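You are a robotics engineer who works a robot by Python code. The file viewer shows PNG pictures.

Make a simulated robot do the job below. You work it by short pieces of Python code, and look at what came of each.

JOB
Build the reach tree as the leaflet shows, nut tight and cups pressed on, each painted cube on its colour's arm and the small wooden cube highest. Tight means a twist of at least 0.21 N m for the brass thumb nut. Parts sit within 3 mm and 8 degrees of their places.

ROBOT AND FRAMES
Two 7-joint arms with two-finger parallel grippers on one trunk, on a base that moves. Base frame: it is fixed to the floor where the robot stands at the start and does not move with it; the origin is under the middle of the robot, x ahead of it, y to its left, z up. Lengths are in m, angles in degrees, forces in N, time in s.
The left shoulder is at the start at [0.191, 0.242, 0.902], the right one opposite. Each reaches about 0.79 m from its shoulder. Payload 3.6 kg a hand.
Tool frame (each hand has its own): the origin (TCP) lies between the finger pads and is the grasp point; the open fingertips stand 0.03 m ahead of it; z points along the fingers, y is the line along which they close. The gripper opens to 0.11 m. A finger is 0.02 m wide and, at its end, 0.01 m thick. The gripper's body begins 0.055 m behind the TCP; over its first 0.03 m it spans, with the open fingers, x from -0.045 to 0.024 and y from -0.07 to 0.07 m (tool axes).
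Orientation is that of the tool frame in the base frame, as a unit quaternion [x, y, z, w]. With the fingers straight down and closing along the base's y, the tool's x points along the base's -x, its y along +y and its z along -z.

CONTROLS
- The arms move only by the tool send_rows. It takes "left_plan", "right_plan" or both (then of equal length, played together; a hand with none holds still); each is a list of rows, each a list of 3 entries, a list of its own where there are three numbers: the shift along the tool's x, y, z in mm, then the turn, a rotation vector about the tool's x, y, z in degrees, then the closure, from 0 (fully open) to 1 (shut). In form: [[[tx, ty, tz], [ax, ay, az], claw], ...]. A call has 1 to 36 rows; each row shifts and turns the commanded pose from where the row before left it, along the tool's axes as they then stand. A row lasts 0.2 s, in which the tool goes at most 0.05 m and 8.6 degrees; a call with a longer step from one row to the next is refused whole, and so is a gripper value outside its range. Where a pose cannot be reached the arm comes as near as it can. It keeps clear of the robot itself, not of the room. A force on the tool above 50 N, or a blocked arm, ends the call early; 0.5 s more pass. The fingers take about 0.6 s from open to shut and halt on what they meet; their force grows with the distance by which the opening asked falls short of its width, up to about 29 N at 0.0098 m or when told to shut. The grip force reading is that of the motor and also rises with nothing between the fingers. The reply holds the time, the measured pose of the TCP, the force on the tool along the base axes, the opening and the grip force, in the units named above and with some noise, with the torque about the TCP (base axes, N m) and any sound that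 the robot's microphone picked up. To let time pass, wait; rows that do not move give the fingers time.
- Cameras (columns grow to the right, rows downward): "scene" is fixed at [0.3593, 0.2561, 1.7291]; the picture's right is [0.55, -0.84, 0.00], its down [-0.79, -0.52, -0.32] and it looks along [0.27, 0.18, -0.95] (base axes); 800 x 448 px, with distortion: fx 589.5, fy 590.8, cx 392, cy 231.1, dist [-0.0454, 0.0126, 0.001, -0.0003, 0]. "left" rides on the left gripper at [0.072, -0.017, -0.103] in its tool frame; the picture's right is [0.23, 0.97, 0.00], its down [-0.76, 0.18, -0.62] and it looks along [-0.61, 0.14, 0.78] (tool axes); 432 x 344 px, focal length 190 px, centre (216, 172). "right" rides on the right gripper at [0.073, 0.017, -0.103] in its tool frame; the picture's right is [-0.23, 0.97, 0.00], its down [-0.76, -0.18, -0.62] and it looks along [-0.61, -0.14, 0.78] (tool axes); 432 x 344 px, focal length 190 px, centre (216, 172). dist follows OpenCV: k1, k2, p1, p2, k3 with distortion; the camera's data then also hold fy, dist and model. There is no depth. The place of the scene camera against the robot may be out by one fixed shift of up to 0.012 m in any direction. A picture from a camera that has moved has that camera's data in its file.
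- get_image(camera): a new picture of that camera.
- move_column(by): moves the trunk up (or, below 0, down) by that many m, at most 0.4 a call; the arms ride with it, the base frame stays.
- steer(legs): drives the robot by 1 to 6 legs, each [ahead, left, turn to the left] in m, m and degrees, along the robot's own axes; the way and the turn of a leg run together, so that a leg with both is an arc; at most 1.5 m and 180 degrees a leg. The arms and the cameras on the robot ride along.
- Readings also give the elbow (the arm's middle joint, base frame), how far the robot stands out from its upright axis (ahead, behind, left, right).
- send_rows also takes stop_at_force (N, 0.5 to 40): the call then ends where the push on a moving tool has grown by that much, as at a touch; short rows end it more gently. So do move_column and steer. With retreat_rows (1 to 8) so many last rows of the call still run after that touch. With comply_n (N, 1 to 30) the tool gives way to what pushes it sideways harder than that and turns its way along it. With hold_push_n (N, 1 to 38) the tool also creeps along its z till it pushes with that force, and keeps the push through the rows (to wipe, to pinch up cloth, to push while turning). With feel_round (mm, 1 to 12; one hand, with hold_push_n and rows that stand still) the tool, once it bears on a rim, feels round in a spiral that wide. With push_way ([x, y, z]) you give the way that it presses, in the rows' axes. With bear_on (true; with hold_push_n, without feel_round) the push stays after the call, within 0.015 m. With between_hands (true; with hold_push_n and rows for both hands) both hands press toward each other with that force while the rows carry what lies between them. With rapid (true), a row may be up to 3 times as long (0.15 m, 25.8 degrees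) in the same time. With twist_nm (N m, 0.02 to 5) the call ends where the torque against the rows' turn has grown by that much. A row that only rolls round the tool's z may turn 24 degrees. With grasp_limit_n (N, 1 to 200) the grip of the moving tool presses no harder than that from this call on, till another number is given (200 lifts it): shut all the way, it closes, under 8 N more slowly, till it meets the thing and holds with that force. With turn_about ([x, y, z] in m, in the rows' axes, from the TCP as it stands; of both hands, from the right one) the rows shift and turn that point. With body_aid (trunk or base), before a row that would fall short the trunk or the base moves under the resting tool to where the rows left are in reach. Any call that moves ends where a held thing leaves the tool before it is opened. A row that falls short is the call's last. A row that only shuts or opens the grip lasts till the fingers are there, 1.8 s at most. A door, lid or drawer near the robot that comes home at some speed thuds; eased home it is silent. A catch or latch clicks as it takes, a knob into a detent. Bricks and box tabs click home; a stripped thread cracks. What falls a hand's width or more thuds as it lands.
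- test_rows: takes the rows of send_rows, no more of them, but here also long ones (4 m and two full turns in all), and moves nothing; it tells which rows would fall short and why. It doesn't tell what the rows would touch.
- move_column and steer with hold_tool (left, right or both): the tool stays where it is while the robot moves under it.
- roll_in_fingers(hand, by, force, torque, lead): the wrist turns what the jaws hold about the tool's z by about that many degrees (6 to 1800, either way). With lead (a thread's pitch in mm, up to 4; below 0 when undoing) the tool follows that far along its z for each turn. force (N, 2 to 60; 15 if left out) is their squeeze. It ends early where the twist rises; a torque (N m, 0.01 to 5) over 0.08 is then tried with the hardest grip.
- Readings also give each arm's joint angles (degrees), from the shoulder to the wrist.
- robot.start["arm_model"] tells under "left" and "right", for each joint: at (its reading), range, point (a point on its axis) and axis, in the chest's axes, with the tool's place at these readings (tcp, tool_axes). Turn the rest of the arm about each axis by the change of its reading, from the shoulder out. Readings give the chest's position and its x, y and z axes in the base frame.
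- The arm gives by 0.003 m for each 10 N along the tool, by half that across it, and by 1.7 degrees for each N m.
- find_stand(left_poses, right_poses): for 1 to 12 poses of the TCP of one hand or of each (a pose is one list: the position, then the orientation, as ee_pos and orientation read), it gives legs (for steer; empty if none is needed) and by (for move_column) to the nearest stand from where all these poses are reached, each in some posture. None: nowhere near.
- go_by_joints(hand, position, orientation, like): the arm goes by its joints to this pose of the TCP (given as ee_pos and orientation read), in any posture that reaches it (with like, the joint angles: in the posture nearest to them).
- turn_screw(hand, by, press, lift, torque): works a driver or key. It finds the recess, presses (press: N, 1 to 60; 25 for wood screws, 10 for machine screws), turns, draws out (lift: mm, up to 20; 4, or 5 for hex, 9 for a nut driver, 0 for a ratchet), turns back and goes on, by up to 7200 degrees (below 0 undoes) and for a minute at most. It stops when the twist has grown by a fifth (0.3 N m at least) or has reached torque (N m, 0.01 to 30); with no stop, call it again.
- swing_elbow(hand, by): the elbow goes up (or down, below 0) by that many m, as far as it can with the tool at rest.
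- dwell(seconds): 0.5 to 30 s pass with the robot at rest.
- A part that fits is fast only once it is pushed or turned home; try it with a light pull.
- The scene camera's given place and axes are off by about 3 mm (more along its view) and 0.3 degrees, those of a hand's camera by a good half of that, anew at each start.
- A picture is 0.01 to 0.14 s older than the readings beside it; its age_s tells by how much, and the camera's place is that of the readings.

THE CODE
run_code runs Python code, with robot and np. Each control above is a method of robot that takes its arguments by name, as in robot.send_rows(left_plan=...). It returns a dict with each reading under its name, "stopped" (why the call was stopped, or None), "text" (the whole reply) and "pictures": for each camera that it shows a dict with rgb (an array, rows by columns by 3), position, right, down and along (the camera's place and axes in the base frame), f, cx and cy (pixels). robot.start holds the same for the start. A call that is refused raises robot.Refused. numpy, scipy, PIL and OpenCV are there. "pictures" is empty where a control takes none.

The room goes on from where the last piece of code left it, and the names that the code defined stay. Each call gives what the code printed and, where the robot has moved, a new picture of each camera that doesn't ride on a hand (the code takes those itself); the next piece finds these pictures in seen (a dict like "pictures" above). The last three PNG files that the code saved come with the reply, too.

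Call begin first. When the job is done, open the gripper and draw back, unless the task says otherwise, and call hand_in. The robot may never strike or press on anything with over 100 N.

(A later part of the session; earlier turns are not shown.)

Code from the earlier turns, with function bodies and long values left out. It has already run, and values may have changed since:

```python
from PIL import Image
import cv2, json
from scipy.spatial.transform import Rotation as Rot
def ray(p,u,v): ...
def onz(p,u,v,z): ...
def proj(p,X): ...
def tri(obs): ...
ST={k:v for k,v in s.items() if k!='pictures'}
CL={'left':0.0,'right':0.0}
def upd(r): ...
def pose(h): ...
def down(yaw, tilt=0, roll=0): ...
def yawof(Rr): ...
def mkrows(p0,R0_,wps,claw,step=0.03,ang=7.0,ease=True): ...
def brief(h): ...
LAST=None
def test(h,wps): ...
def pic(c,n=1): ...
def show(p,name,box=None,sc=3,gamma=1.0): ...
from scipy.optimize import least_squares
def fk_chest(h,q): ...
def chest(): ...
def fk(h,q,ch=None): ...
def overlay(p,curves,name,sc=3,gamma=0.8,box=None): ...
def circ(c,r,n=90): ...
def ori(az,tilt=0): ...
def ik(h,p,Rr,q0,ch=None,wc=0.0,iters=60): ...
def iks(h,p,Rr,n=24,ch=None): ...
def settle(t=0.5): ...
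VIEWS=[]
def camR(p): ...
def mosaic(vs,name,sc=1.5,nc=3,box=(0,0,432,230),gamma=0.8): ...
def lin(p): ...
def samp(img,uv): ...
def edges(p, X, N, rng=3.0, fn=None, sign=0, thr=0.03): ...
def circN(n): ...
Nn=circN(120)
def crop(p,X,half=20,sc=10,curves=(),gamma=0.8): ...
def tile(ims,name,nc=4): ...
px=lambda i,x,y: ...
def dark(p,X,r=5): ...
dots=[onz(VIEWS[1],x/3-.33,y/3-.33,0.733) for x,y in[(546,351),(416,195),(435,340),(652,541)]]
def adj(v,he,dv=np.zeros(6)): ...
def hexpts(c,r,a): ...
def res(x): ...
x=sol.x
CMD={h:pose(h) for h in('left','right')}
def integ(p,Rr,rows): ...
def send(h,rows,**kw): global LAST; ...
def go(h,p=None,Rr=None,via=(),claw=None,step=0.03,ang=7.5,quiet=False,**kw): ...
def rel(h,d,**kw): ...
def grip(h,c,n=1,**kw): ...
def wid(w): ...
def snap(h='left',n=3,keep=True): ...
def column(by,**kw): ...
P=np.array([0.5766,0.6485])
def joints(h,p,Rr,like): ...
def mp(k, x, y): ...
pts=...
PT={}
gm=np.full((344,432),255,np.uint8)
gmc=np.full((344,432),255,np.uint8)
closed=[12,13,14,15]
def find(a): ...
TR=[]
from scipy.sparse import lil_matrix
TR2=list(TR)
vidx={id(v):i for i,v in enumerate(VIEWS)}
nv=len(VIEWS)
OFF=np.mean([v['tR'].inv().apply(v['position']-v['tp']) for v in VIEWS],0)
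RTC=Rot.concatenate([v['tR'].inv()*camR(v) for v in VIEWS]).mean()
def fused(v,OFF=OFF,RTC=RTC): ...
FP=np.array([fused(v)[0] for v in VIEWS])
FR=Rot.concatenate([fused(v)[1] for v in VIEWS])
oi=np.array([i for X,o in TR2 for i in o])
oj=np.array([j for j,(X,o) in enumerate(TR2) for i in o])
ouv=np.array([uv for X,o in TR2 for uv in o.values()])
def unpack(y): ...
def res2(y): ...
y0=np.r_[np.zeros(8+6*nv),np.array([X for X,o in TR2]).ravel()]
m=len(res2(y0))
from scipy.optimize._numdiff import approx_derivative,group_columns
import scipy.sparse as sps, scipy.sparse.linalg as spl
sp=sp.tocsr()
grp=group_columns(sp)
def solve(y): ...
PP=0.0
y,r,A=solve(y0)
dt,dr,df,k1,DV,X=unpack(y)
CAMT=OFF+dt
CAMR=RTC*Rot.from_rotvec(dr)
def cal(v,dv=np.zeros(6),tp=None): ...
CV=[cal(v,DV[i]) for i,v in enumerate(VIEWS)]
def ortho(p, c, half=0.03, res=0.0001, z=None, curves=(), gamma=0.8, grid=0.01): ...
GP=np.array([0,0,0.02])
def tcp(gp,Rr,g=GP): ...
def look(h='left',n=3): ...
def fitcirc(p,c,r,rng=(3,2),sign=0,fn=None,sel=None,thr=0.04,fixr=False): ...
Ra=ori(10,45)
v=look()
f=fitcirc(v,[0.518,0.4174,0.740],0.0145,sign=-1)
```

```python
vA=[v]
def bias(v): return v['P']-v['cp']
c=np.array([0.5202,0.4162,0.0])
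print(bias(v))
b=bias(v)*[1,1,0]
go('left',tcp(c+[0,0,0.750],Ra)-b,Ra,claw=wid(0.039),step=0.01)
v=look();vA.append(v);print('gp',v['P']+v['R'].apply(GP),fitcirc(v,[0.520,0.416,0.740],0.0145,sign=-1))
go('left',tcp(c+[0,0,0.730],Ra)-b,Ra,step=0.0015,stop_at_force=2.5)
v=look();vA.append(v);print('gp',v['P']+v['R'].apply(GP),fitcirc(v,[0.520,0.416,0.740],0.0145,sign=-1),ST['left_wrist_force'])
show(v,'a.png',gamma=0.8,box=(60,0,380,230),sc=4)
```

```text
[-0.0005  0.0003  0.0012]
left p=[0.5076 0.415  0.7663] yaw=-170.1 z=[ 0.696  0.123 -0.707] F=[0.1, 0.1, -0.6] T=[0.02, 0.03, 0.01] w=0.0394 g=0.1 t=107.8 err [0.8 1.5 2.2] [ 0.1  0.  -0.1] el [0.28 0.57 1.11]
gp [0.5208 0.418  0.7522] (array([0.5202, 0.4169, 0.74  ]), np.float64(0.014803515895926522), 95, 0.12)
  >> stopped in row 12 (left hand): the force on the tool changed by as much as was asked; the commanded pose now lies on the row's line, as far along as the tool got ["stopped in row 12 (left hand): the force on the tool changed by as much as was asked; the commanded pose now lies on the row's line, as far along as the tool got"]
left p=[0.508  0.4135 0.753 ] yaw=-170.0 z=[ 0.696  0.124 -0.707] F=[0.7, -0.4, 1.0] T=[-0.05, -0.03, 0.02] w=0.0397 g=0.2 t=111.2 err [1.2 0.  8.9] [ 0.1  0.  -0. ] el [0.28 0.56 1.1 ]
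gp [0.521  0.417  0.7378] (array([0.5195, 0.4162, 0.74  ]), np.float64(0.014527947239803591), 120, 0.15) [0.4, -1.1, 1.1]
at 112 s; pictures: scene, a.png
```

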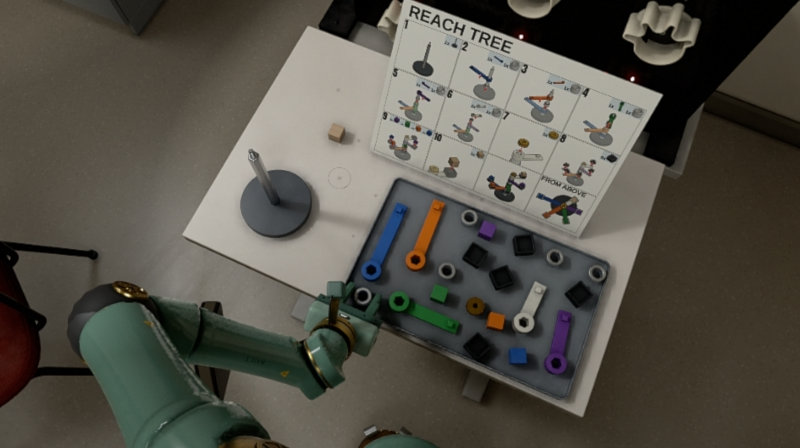

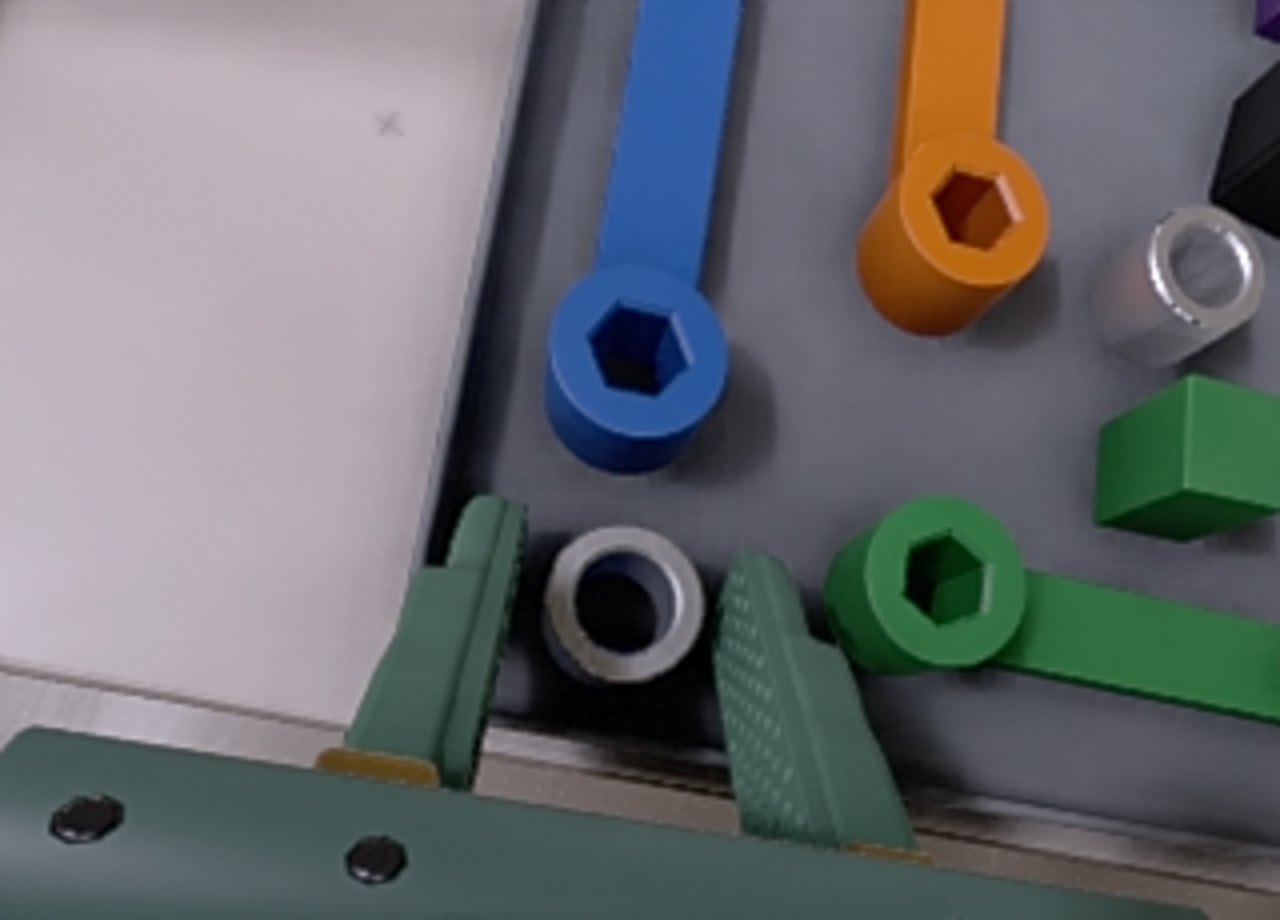

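```python
rel('left',[-0.001,-0.0005,0.002])
grip('left',1,grasp_limit_n=20)
vg=look();fg=fitcirc(vg,[0.520,0.416,0.740],0.0145,sign=-1);print('gp',vg['P']+vg['R'].apply(GP),fg)
rel('left',[0,0,0.04],step=0.015)
v=look()
def totool(v,X): return v['R'].inv().apply(np.array(X)-v['P'])
def toworld(v,X): return v['P']+v['R'].apply(X)
ct=totool(vg,fg[0]);f=fitcirc(v,toworld(v,ct),0.0145,sign=-1);print(ct,totool(v,f[0]),f)
show(v,'a.png',gamma=0.8,box=(60,0,380,230),sc=4)
```

```text
left p=[0.5062 0.4146 0.7545] yaw=-170.3 z=[ 0.697  0.12  -0.707] F=[0.8, -0.4, 1.1] T=[0.01, -0.01, 0.0] w=0.0396 g=0.0 t=112.2 err [-0.8  1.6 -0.5] [-0.  -0.  -0.3] el [0.28 0.57 1.1 ]
grip 0.0282 17.6 [0.1, -0.5, -1.1]
gp [0.52   0.417  0.7399] (array([0.5201, 0.4169, 0.74  ]), np.float64(0.014667035821055835), 94, 0.13)
left p=[0.5062 0.4131 0.7931] yaw=-170.1 z=[ 0.694  0.124 -0.709] F=[-0.3, -0.4, 0.0] T=[0.02, 0.0, 0.01] w=0.0282 g=16.9 t=115.1 err [-0.8  0.1 -1.9] [ 0.1  0.2 -0.1] el [0.28 0.58 1.13]
[0.0001 0.0002 0.0199] [ 0.0003 -0.      0.0201] (array([0.5206, 0.4165, 0.7795]), np.float64(0.014691921934978707), 75, 0.13)
at 116 s; pictures: scene, a.png
```

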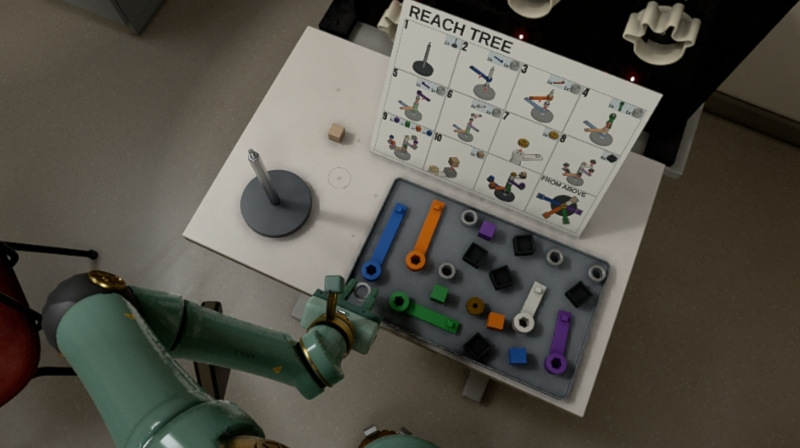

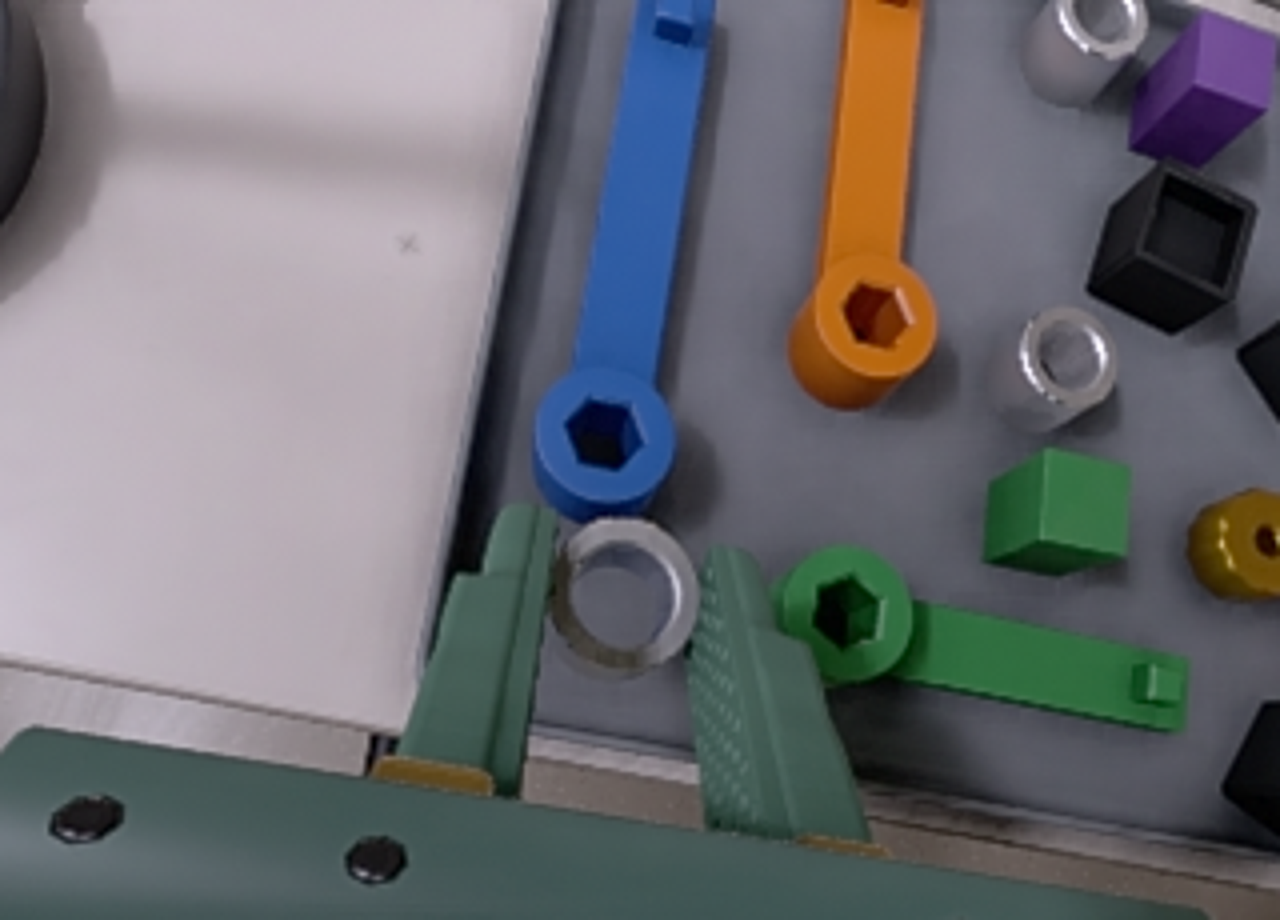

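```python
HT=np.array([0.0002,0.0001,0.020])   # held part's top centre, tool frame
Rp=ori(50,45)
wps=[(tcp([0.58,0.47,0.92],ori(25,45)),ori(25,45)),(tcp([0.60,0.56,0.99],ori(40,45)),ori(40,45)),(tcp([*P,0.99],Rp),Rp)]
t=test('left',wps);print(t)
if 'every' in t:
    go('left',*wps[-1],via=wps[:-1])
    go('left',tcp([*P,0.968],Rp,HT),Rp,step=0.01)
    v=look();print(v['q'],'held top',toworld(v,HT))
    ZS,ZH=0.9434,0.926
    def postcurves(P,a=35.3): return [(circ([*P,ZS],0.0035,16),(255,0,0)),(hexpts([*P,ZH],0.0075,np.radians(a)),(0,255,0)),(circ([*P,0.736],0.0648,120),(255,255,0))]
    Image.fromarray(crop(v,toworld(v,HT),50,10,postcurves(P)+[(circ(toworld(v,HT),0.0147,30),(0,255,255))])[0]).save('a.png')
```

```text
every row is in reach
left p=[0.5665 0.6388 1.0047] yaw=-129.9 z=[ 0.45   0.541 -0.711] F=[-0.4, 0.1, 0.6] T=[-0.01, -0.01, 0.0] w=0.0282 g=17.5 t=119.2 err [-1.   1.1  0.6] [-0.1  0.3  0.1] el [0.25 0.61 1.29]
left p=[0.5674 0.6384 0.9809] yaw=-129.9 z=[ 0.45   0.541 -0.711] F=[0.1, 0.2, 0.6] T=[-0.03, -0.01, -0.01] w=0.0282 g=17.1 t=120.2 err [ 0.1  0.8 -1.1] [-0.1  0.3  0.1] el [0.25 0.62 1.28]
[30.4, 96.5, -60.5, 117.7, 42.9, -68.2, -54.4] held top [0.5762 0.6498 0.967 ]
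at 121 s; pictures: scene, a.png
```

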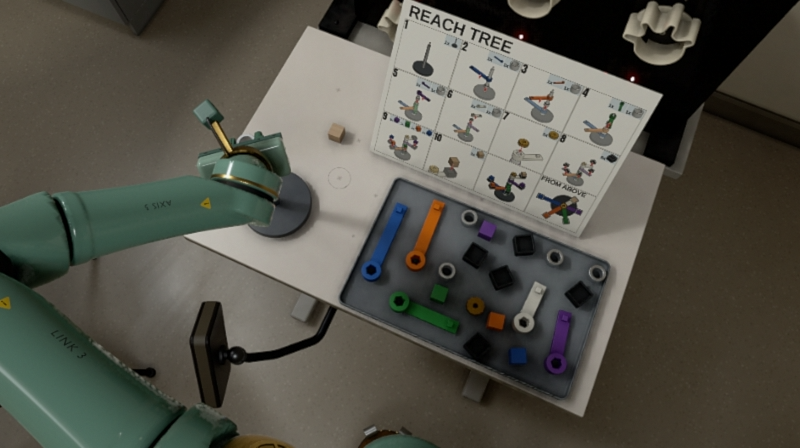

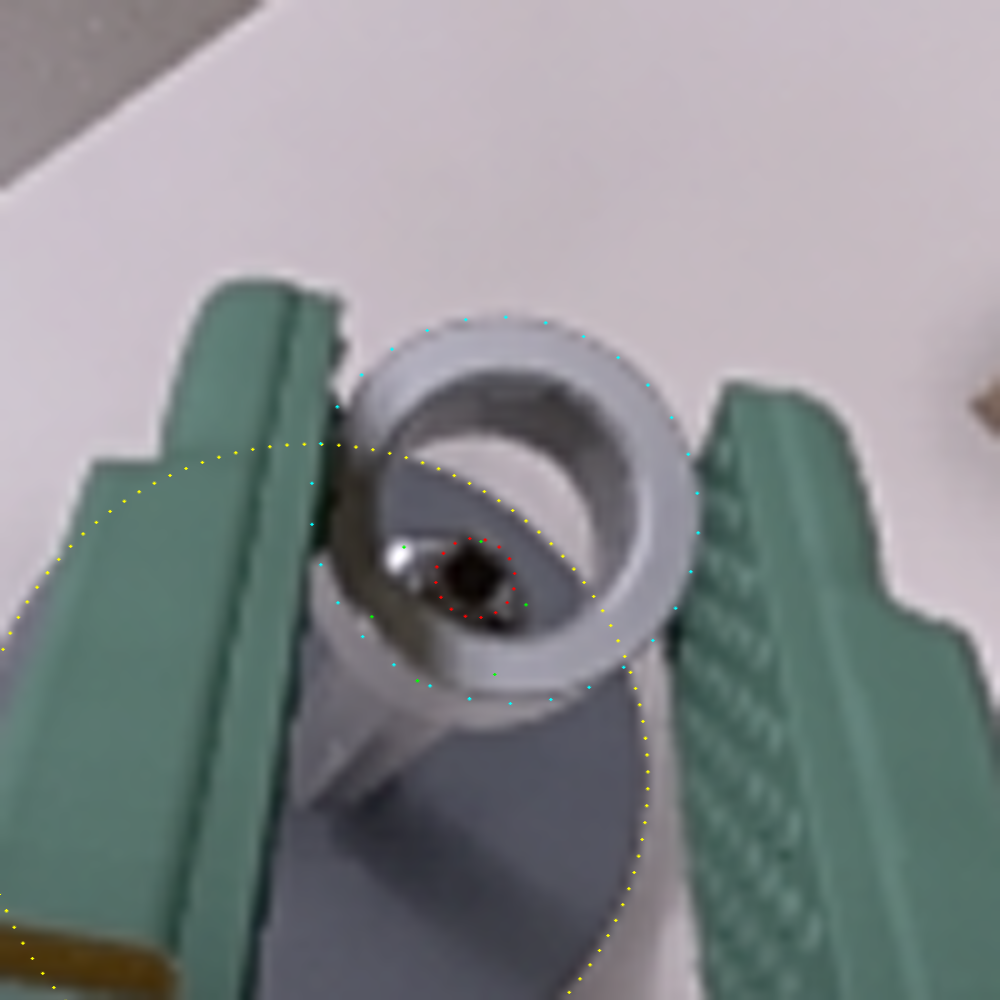

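```python
def place_step(v,Pxy,z,Rr,gain=1.0,**kw):
    # shift so that the held top centre goes to (Pxy,z), from what the last look says
    c=toworld(v,HT);d=np.r_[(np.array(Pxy)-c[:2])*gain,z-c[2]]
    r=go('left',CMD['left'][0]+d,Rr,quiet=True,**kw)
    v=look();c=toworld(v,HT)
    print('top',c,'off',np.round((c[:2]-Pxy)*1000,1),'F',ST['left_wrist_force'],'T',ST['left_ft_torque'],'w',ST['left_gripper_width'],'stopped' if r['stopped'] else '')
    return v,r['stopped']
def view(v,r=0.0147,half=40,sc=6,extra=()): return crop(v,toworld(v,HT),half,sc,postcurves(P)+[(circ(toworld(v,HT),r,30),(0,255,255))]+list(extra))[0]
ims=[]
for z in(0.955,0.946,0.935,0.92):
    v,st=place_step(v,P,z,Rp,step=0.002,stop_at_force=2.5);ims.append(view(v))
    if st:break
tile(ims,'a.png',2)
```

```text
top [0.5768 0.6464 0.9546] off [ 0.2 -2.1] F [-1.0, 1.1, -0.3] T [-0.01, 0.0, 0.01] w 0.0282 
top [0.5765 0.6492 0.9449] off [-0.1  0.7] F [0.5, -0.2, -0.6] T [-0.01, 0.0, 0.01] w 0.0282 
top [0.5766 0.6478 0.9374] off [ 0.  -0.7] F [0.5, 1.0, -0.1] T [0.01, -0.01, -0.01] w 0.0282 
  >> stopped in row 4 (left hand): the force on the tool changed by as much as was asked; the commanded pose now lies on the row's line, as far along as the tool got ["stopped in row 4 (left hand): the force on the tool changed by as much as was asked; the commanded pose now lies on the row's line, as far along as the tool got"]
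top [0.5763 0.6495 0.9333] off [-0.3  1. ] F [-0.1, -2.8, -0.9] T [-0.07, 0.02, -0.04] w 0.0282 stopped
at 129 s; pictures: scene, a.png
```

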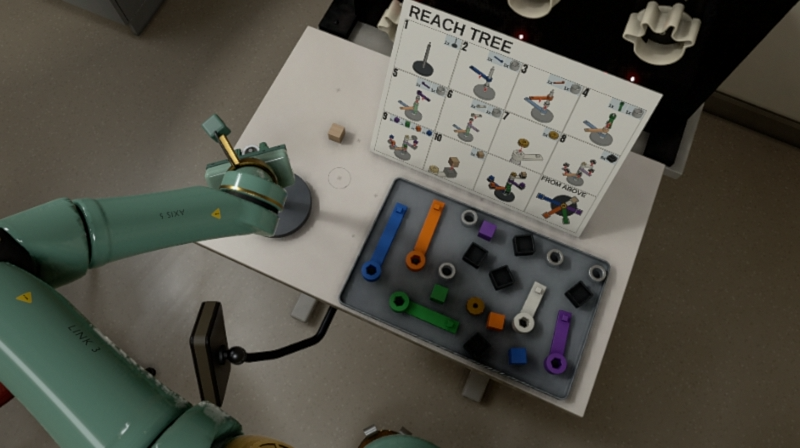

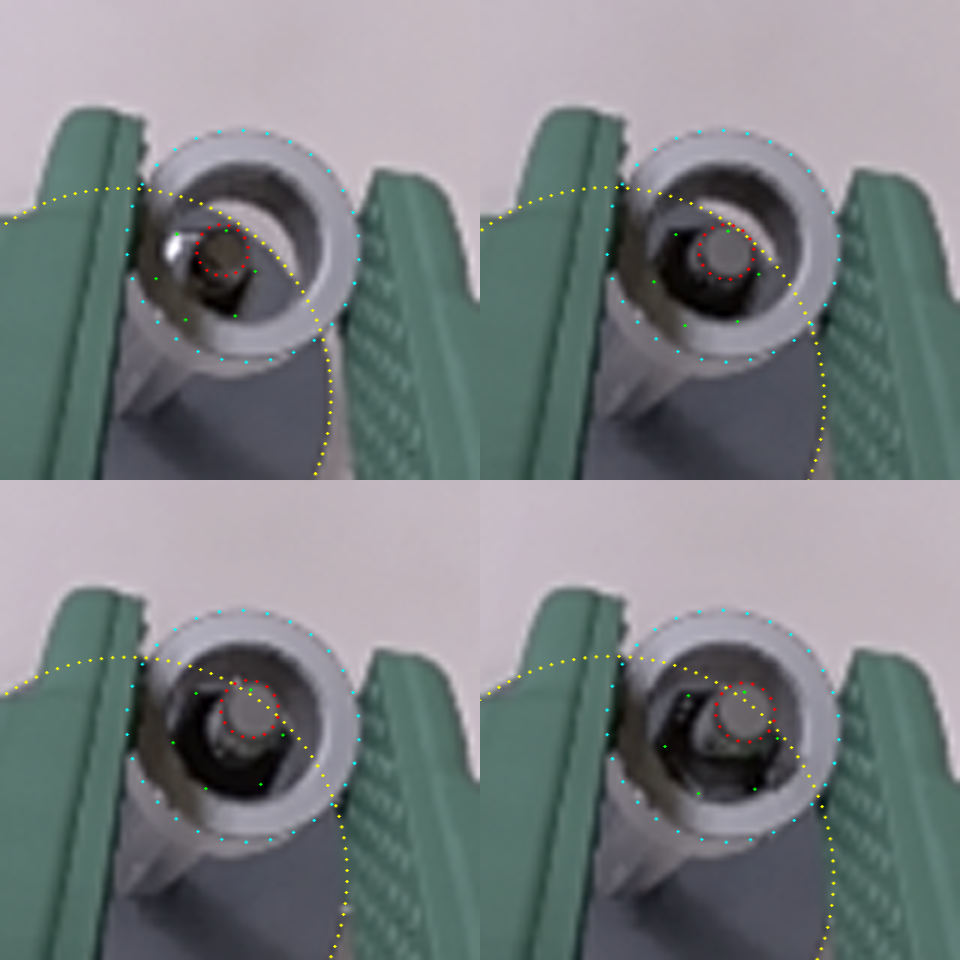

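```python
def send(h,rows,**kw):
    global LAST
    for i in range(0,len(rows),36):
        r=upd(robot.send_rows(**{h+'_plan':rows[i:i+36]},**kw)); LAST=r
        extra=[l for l in r['text'].split('\n') if 'joints allow' not in l and l!=r['stopped'] and not any(l.startswith(k) for k in ('t:','left_','right_','trunk travel','robot x','stands out','chest '))]
        if r['stopped'] or extra: print('  >>',(r['stopped'] or '').replace('the commanded pose now lies on the row\'s line, as far along as the tool got',''),extra)
        p_old,R_old=CMD[h]
        CMD[h]=integ(*CMD[h],rows[i:i+36])
        if r['stopped'] and 'lies on the row' in r['stopped'] and 'hold_push_n' not in kw and 'comply_n' not in kw:
            d=CMD[h][0]-p_old;L_=np.linalg.norm(d)
            if L_>1e-6 and (CMD[h][1]*R_old.inv()).magnitude()<0.02: CMD[h]=(p_old+d/L_*((pose(h)[0]-p_old)@d/L_),CMD[h][1])
            else: CMD[h]=pose(h)
            if np.linalg.norm(CMD[h][0]-pose(h)[0])>0.006: CMD[h]=pose(h)
        elif r['stopped'] or 'hold_push_n' in kw or 'comply_n' in kw or np.linalg.norm(CMD[h][0]-pose(h)[0])>0.008:
            if not r['stopped']:print('  resync',np.round((pose(h)[0]-CMD[h][0])*1000,1))
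            CMD[h]=pose(h)
        if r['stopped']: break
    CL[h]=rows[-1][2]
    return r
def force(h='left',t=0.6):
    settle(t);return np.array(ST[h+'_wrist_force'],float)
def slide(zend,dz=0.012,zseat=None,F0=np.zeros(3),maxn=30,lim=3.0):
    # lowers the held part along the post; ends at zend or when it bears
    for i in range(maxn):
        v=look(n=1);c=toworld(v,HT);F=force()-F0
        print('top',c,'off',np.round((c[:2]-P)*1000,1),'F',np.round(F,1),'T',ST['left_ft_torque'])
        if c[2]<zend+0.001 and np.linalg.norm(F[:2])<1.5:return v,'end'
        lat=np.linalg.norm(F[:2])
        if F[2]>1.0 and lat<1.5:return v,'bears'
        if lat>0.7: d=np.clip(F[:2]*0.0003,-0.001,0.001)
        else: d=np.clip((P-c[:2])*0.25,-0.0003,0.0003)
        step=0 if lat>2.0 else min(dz,max(c[2]-zend,0))
        go('left',CMD['left'][0]+np.r_[d,-step],quiet=True,step=0.003,stop_at_force=lim)
    return v,'count'
v,why=slide(0.83);print(why)
Image.fromarray(view(v,half=70)).save('a.png')
```

```text
top [0.5763 0.6496 0.9333] off [-0.3  1.1] F [ 0.2 -2.5 -0.2] T [-0.07, -0.01, -0.04]
top [0.5765 0.6497 0.9328] off [-0.1  1.2] F [-0.1 -1.   0. ] T [-0.01, 0.0, 0.02]
top [0.5768 0.6479 0.9185] off [ 0.2 -0.6] F [2.3 1.8 0.3] T [-0.01, -0.07, -0.04]
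top [0.5771 0.6479 0.9189] off [ 0.5 -0.6] F [0.4 0.  0.2] T [-0.01, 0.04, 0.03]
top [0.5768 0.65   0.9088] off [0.2 1.5] F [-0.2 -0.7 -0.3] T [-0.01, -0.01, -0.01]
top [0.5768 0.6483 0.8963] off [ 0.2 -0.2] F [ 0.5  0.7 -0.6] T [0.02, 0.0, 0.03]
top [0.578  0.6488 0.8833] off [1.4 0.3] F [-1.6  0.   0.4] T [-0.02, 0.06, 0.0]
top [0.5758 0.6484 0.872 ] off [-0.8 -0.1] F [0.9 0.6 0.2] T [-0.02, -0.04, 0.0]
top [0.5762 0.6485 0.8598] off [-0.4  0. ] F [-0.4  0.2  0.5] T [0.0, 0.03, 0.0]
top [0.5766 0.6485 0.849 ] off [-0.  0.] F [ 0.1 -0.3 -0.4] T [-0.01, 0.01, 0.01]
top [0.5773 0.6481 0.836 ] off [ 0.7 -0.4] F [ 0.2  0.6 -0.5] T [0.01, 0.0, 0.05]
top [0.5768 0.6486 0.8305] off [0.2 0.1] F [-0.7  0.8 -0.3] T [0.0, 0.06, 0.0]
end
at 157 s; pictures: scene, a.png
```

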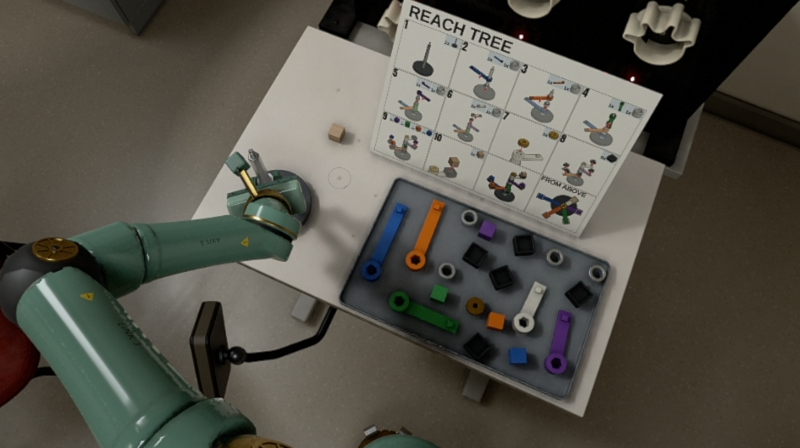

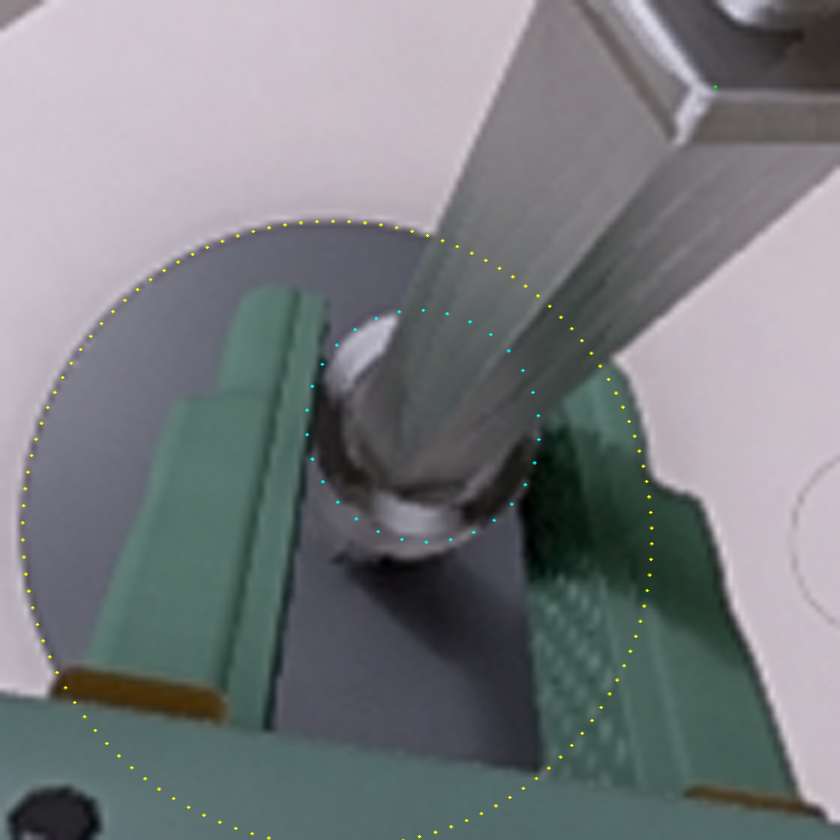

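```python
v,why=slide(0.745);print(why,ST['left_joint angles'],ST['left_elbow'])
show(v,'a.png',gamma=0.8)
```

```text
top [0.5769 0.6486 0.8305] off [0.3 0.1] F [-1.5  0.7  0.1] T [0.0, 0.0, 0.0]
top [0.5756 0.648  0.818 ] off [-1.  -0.5] F [1.8 0.1 0.2] T [0.04, -0.07, 0.0]
top [0.5772 0.6486 0.8057] off [0.6 0.1] F [-0.5  0.  -0.1] T [0.03, 0.02, 0.0]
top [0.5771 0.6492 0.7948] off [0.5 0.7] F [-1.3 -0.2  0. ] T [-0.03, 0.01, -0.06]
top [0.5776 0.6501 0.7819] off [1.  1.6] F [-0.1  0.   0. ] T [-0.01, 0.02, 0.0]
  >> stopped in row 6 (left hand): the force on the tool changed by as much as was asked;  []
top [0.5764 0.6501 0.7705] off [-0.2  1.6] F [-0.6 -3.1 -0.5] T [-0.03, -0.02, -0.03]
top [0.5764 0.6489 0.7712] off [-0.2  0.4] F [0.8 0.1 0.1] T [-0.02, 0.01, 0.01]
top [0.5773 0.648  0.7587] off [ 0.7 -0.5] F [-0.2  0.6  0.2] T [0.02, -0.01, 0.02]
  >> stopped in row 5 (left hand): the force on the tool changed by as much as was asked;  []
top [0.5763 0.6482 0.7533] off [-0.3 -0.3] F [-0.4  0.2  2.6] T [0.05, -0.05, 0.02]
bears [21.2, 66.4, -66.8, 82.7, 13.7, -55.5, -45.0] [0.3036, 0.5782, 1.1264]
at 178 s; pictures: scene, a.png
```

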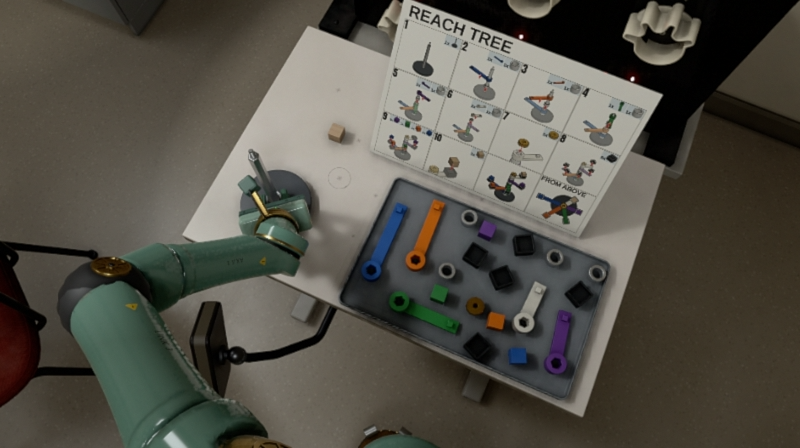

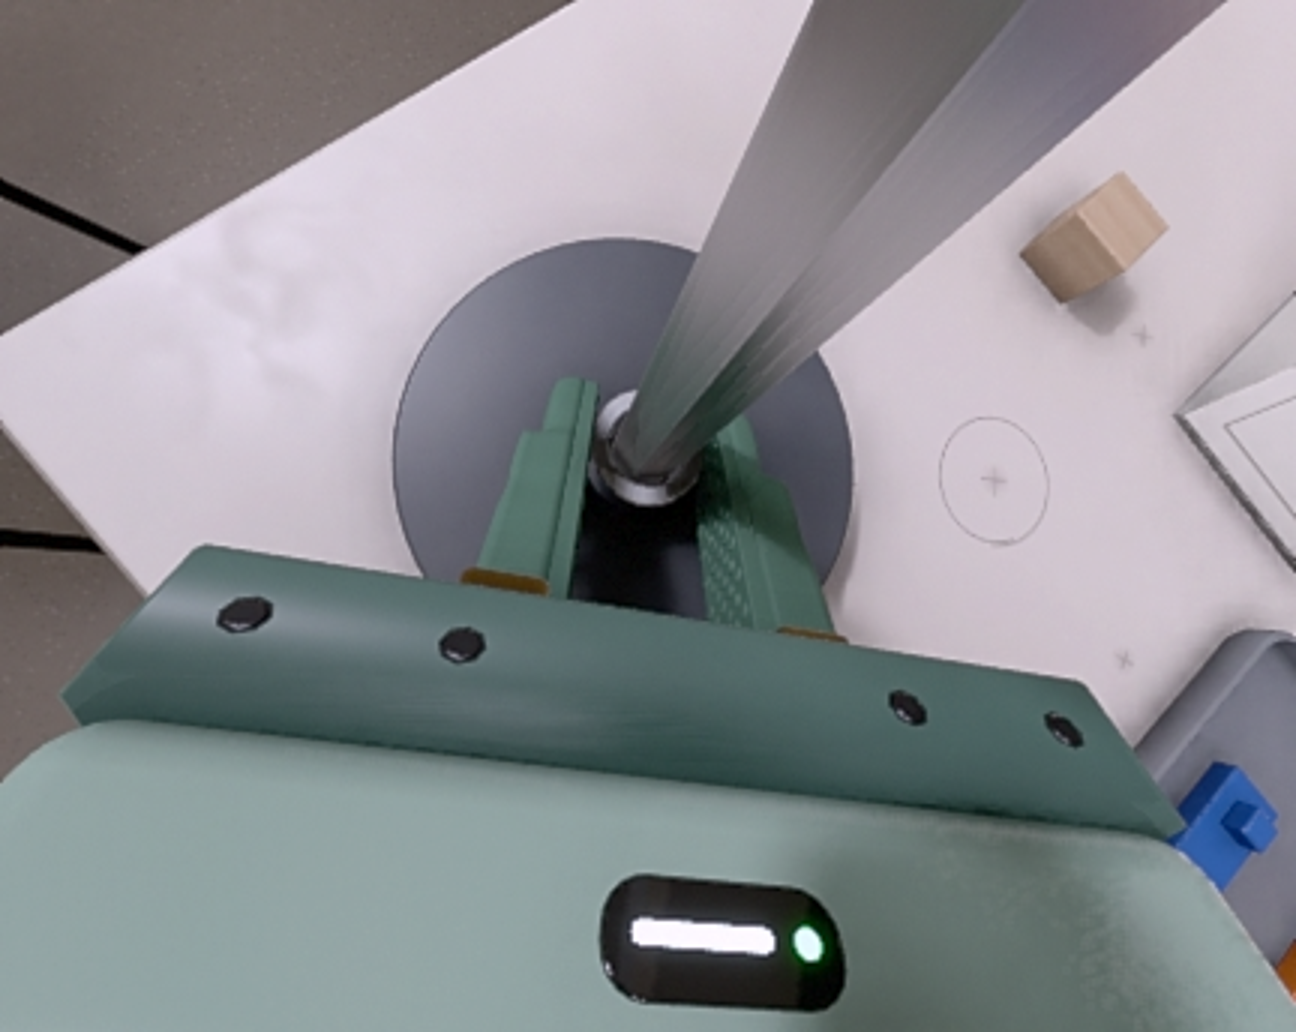

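```python
def release(az,back=0.05,up=0.04,w=0.05):
    rel('left',[0,0,0.0005],quiet=True)
    grip('left',wid(w))
    a=np.radians(az);d=-np.array([np.cos(a),np.sin(a),0])
    rel('left',d*0.02+[0,0,0.01],step=0.005,stop_at_force=4,quiet=True)
    rel('left',d*(back-0.02)+[0,0,up-0.01],step=0.015,quiet=True)
release(50)
v=look();show(v,'a.png',gamma=0.8,box=(60,0,380,230),sc=3)
Ra=ori(35,45);cB=np.array([0.5656,0.4308,0.744])
go('left',tcp(cB+[0,0,0.04],Ra),Ra,via=[(tcp([0.55,0.5,0.84],ori(40,45)),ori(40,45))],claw=wid(0.042))
v=look()
blue=lambda im:im[...,2]-im[...,0]
def fithex(p,c,a,ap=0.008,rng=(3,2),sign=0,fn=None,sides=range(6),fixr=False,thr=0.04):
    x=np.r_[c[:2],ap,np.radians(a)];z=c[2];tt=np.linspace(-0.38,0.38,9)
    def model(x):
        an=np.repeat(x[3]+np.array(list(sides))*np.pi/3,len(tt));N=np.stack([np.cos(an),np.sin(an),0*an],1);T=np.cross([0,0,1],N)
        return np.r_[x[:2],z]+x[2]*(N+np.tile(tt,len(list(sides)))[:,None]*T),N
    for g in rng:
        E,n,ok=edges(p,*model(x),g,fn=fn,sign=sign,thr=thr)
        s_=least_squares(lambda x:np.r_[np.sum((proj(p,model(x)[0])-E)*n,1)[ok],(x[2]-ap)*(1e5 if fixr else 0)],x,loss='cauchy',f_scale=0.2,x_scale=[1e-3,1e-3,1e-3,0.1]);x=s_.x
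    return np.r_[x[:2],z],round(x[2],5),round(np.degrees(x[3]),1),int(ok.sum()),round(float(np.median(np.abs(s_.fun))),2)
fb=fitcirc(v,cB,0.017,sign=-1);fh=fithex(v,fb[0],9.5,sign=1);print(fb,fh,bias(v))
Image.fromarray(ortho(v,fb[0],0.05,0.000125,curves=[(circ(fb[0],fb[1],40),(255,0,0)),(hexpts(fh[0],fh[1]/0.866,np.radians(fh[2]+30)),(255,0,0))])).save('b.png')
```

```text
grip 0.05 0.1 [-0.2, 0.5, -0.6]
left p=[0.5536 0.4229 0.7976] yaw=-144.7 z=[ 0.58   0.412 -0.703] F=[-0.2, 0.0, 0.0] T=[-0.05, 0.02, 0.01] w=0.0416 g=0.0 t=184.8 err [-0.4  0.2 -0.5] [ 0.3 -0.2  0.3] el [0.3  0.55 1.08]
(array([0.5655, 0.4302, 0.744 ]), np.float64(0.016937593876053567), 79, 0.1) (array([0.5654, 0.4305, 0.744 ]), np.float64(0.00846), np.float64(10.8), 50, 0.13) [-0.0004  0.0006 -0.0006]
at 185 s; pictures: scene, a.png, b.png
```

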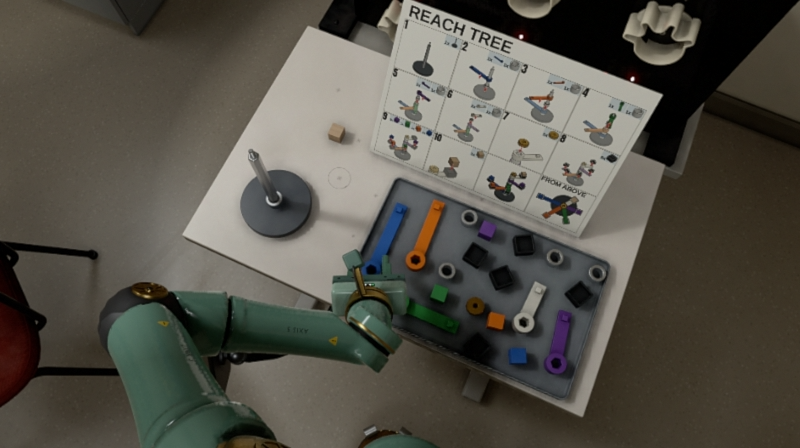

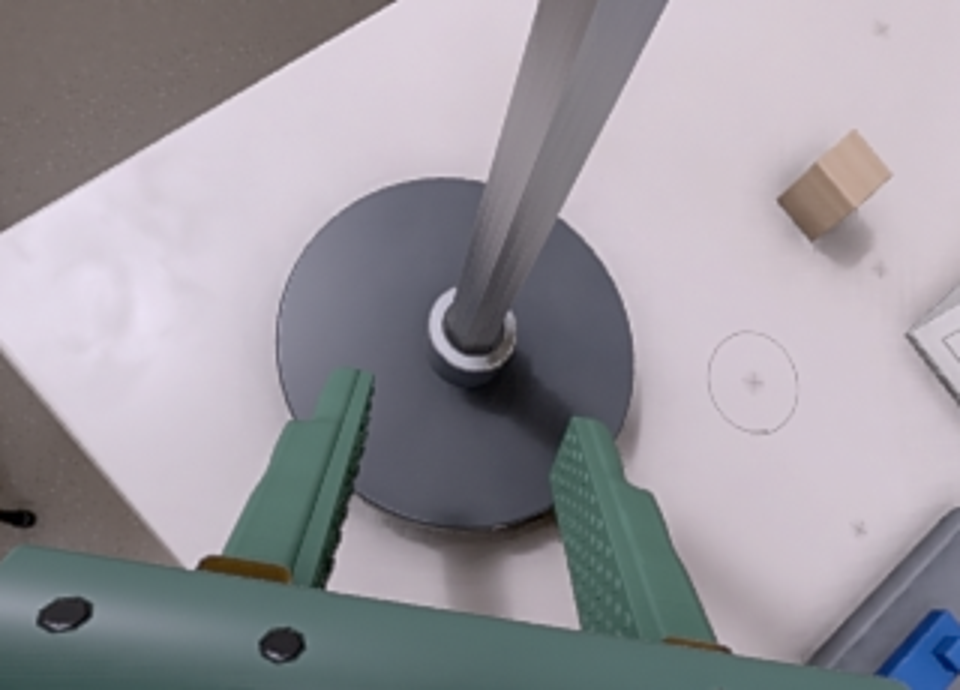

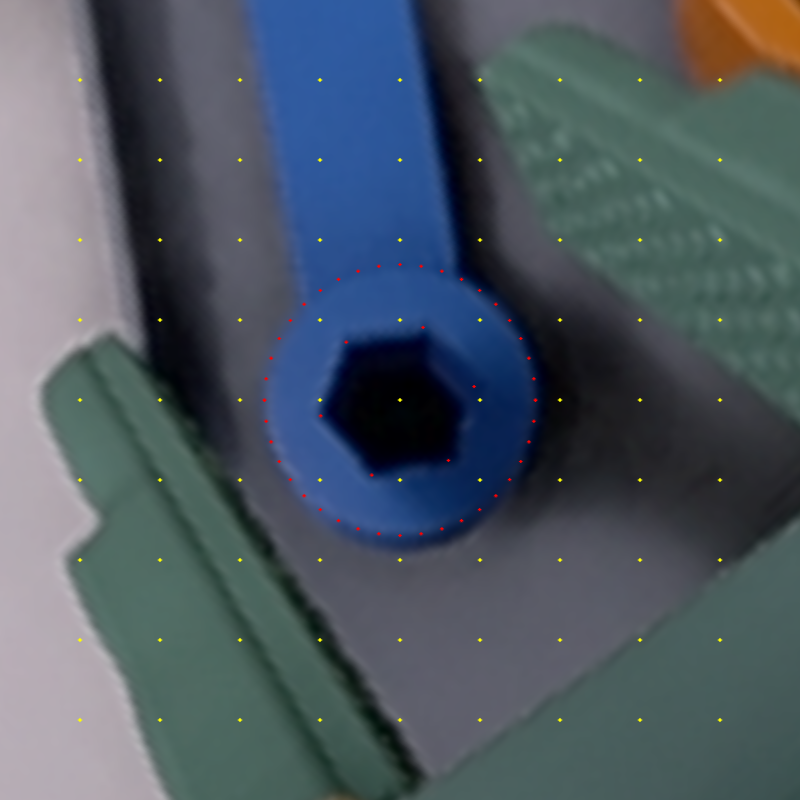

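```python
def dirv(a): return np.array([np.cos(np.radians(a)),np.sin(np.radians(a)),0])
def to_gp(v,X,Rr,g=GP,**kw):
    return go('left',CMD['left'][0]+np.array(X)-toworld(v,g),Rr,quiet=True,**kw)
c=fb[0]+dirv(-55)*0.001
to_gp(v,[*c[:2],0.762],Ra,step=0.01)
v=look();fb=fitcirc(v,cB,0.017,sign=-1);print(fb,toworld(v,GP));c=fb[0]+dirv(-55)*0.001
r=to_gp(v,[*c[:2],0.7415],Ra,step=0.002,stop_at_force=2.5)
v=look();fb=fitcirc(v,cB,0.017,sign=-1);print(fb,toworld(v,GP),force())
show(v,'a.png',gamma=0.8,box=(120,0,320,230),sc=4)
```

```text
(array([0.5644, 0.4312, 0.744 ]), np.float64(0.017758887273769675), 49, 0.11) [0.5685 0.4296 0.7627]
(array([0.5652, 0.4293, 0.744 ]), np.float64(0.016903935105123963), 87, 0.12) [0.5644 0.4284 0.7418] [ 0.3 -0.6 -0.4]
at 191 s; pictures: scene, a.png
```

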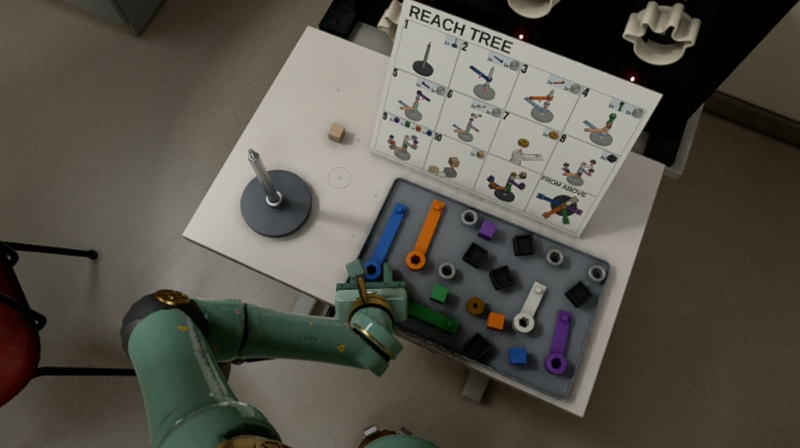

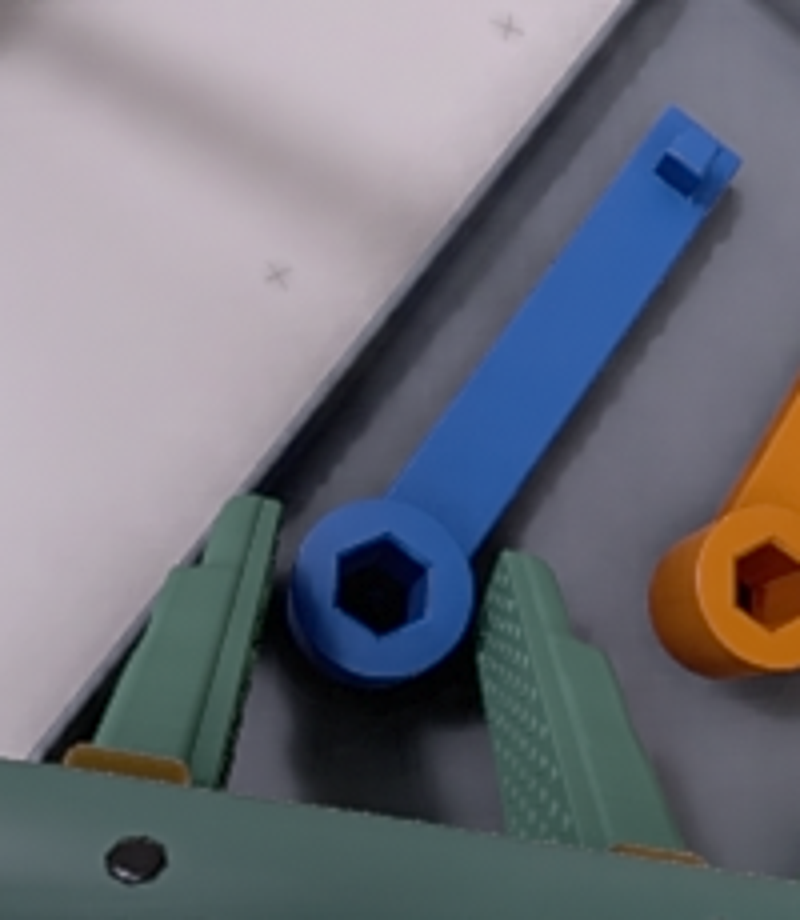

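```python
rel('left',[0.0007,0.0007,-0.001],quiet=True)
grip('left',1,grasp_limit_n=200)
vg=look();fb=fitcirc(vg,cB,0.017,sign=-1);fh=fithex(vg,fb[0],9.5,sign=1);print(fb,fh,toworld(vg,GP),ST['left_wrist_force'])
def beamfit(p,c,a,z,s0,s1,fn,hw=0.01):
    x=np.array([np.radians(a),hw]);ss=np.linspace(s0,s1,20)
    def model(x):
        d=np.array([np.cos(x[0]),np.sin(x[0]),0]);n=np.array([-d[1],d[0],0]);c0=np.r_[c[:2],z]
        return np.vstack([c0+ss[:,None]*d+x[1]*n,c0+ss[:,None]*d-x[1]*n]),np.repeat([n,-n],20,0)
    for g in(4,2):
        E,n,ok=edges(p,*model(x),g,fn=fn,sign=-1)
        x=least_squares(lambda x:np.sum((proj(p,model(x)[0])-E)*n,1)[ok],x,loss='cauchy',f_scale=0.3,x_scale=[0.01,1e-3]).x
    return round(np.degrees(x[0]),1),round(x[1],4),int(ok.sum())
ab=beamfit(vg,fb[0],10,0.73,0.03,0.12,blue);print(ab)
HT=totool(vg,fb[0]);print('HT',HT);DA=ab[0]-(yawof(vg['R'])+180);print('beam rel',DA)
rel('left',[0,0,0.04],step=0.01)
v=look()
tile([cv2.resize(q['rgb'][0:230,120:320],None,fx=4,fy=4,interpolation=cv2.INTER_CUBIC) for q in(vg,v)],'a.png',2)
```

```text
grip 0.0325 28.9 [-0.9, 0.2, 1.2]
(array([0.5666, 0.4301, 0.744 ]), np.float64(0.016923899598339037), 58, 0.16) (array([0.5669, 0.4305, 0.744 ]), np.float64(0.00848), np.float64(10.2), 51, 0.18) [0.5667 0.43   0.7411] [0.4, 0.3, -0.1]
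(np.float64(10.3), np.float64(0.011), 40)
HT [ 0.0021 -0.0001  0.0179]
beam rel -24.93354751638351
left p=[0.5555 0.4224 0.7948] yaw=-144.7 z=[ 0.578  0.412 -0.704] F=[0.7, 0.3, -0.2] T=[0.03, 0.03, -0.01] w=0.0326 g=28.9 t=193.8 err [3.3 0.4 0.3] [ 0.3 -0.1  0.3] el [0.3  0.55 1.08]
at 194 s; pictures: scene, a.png
```

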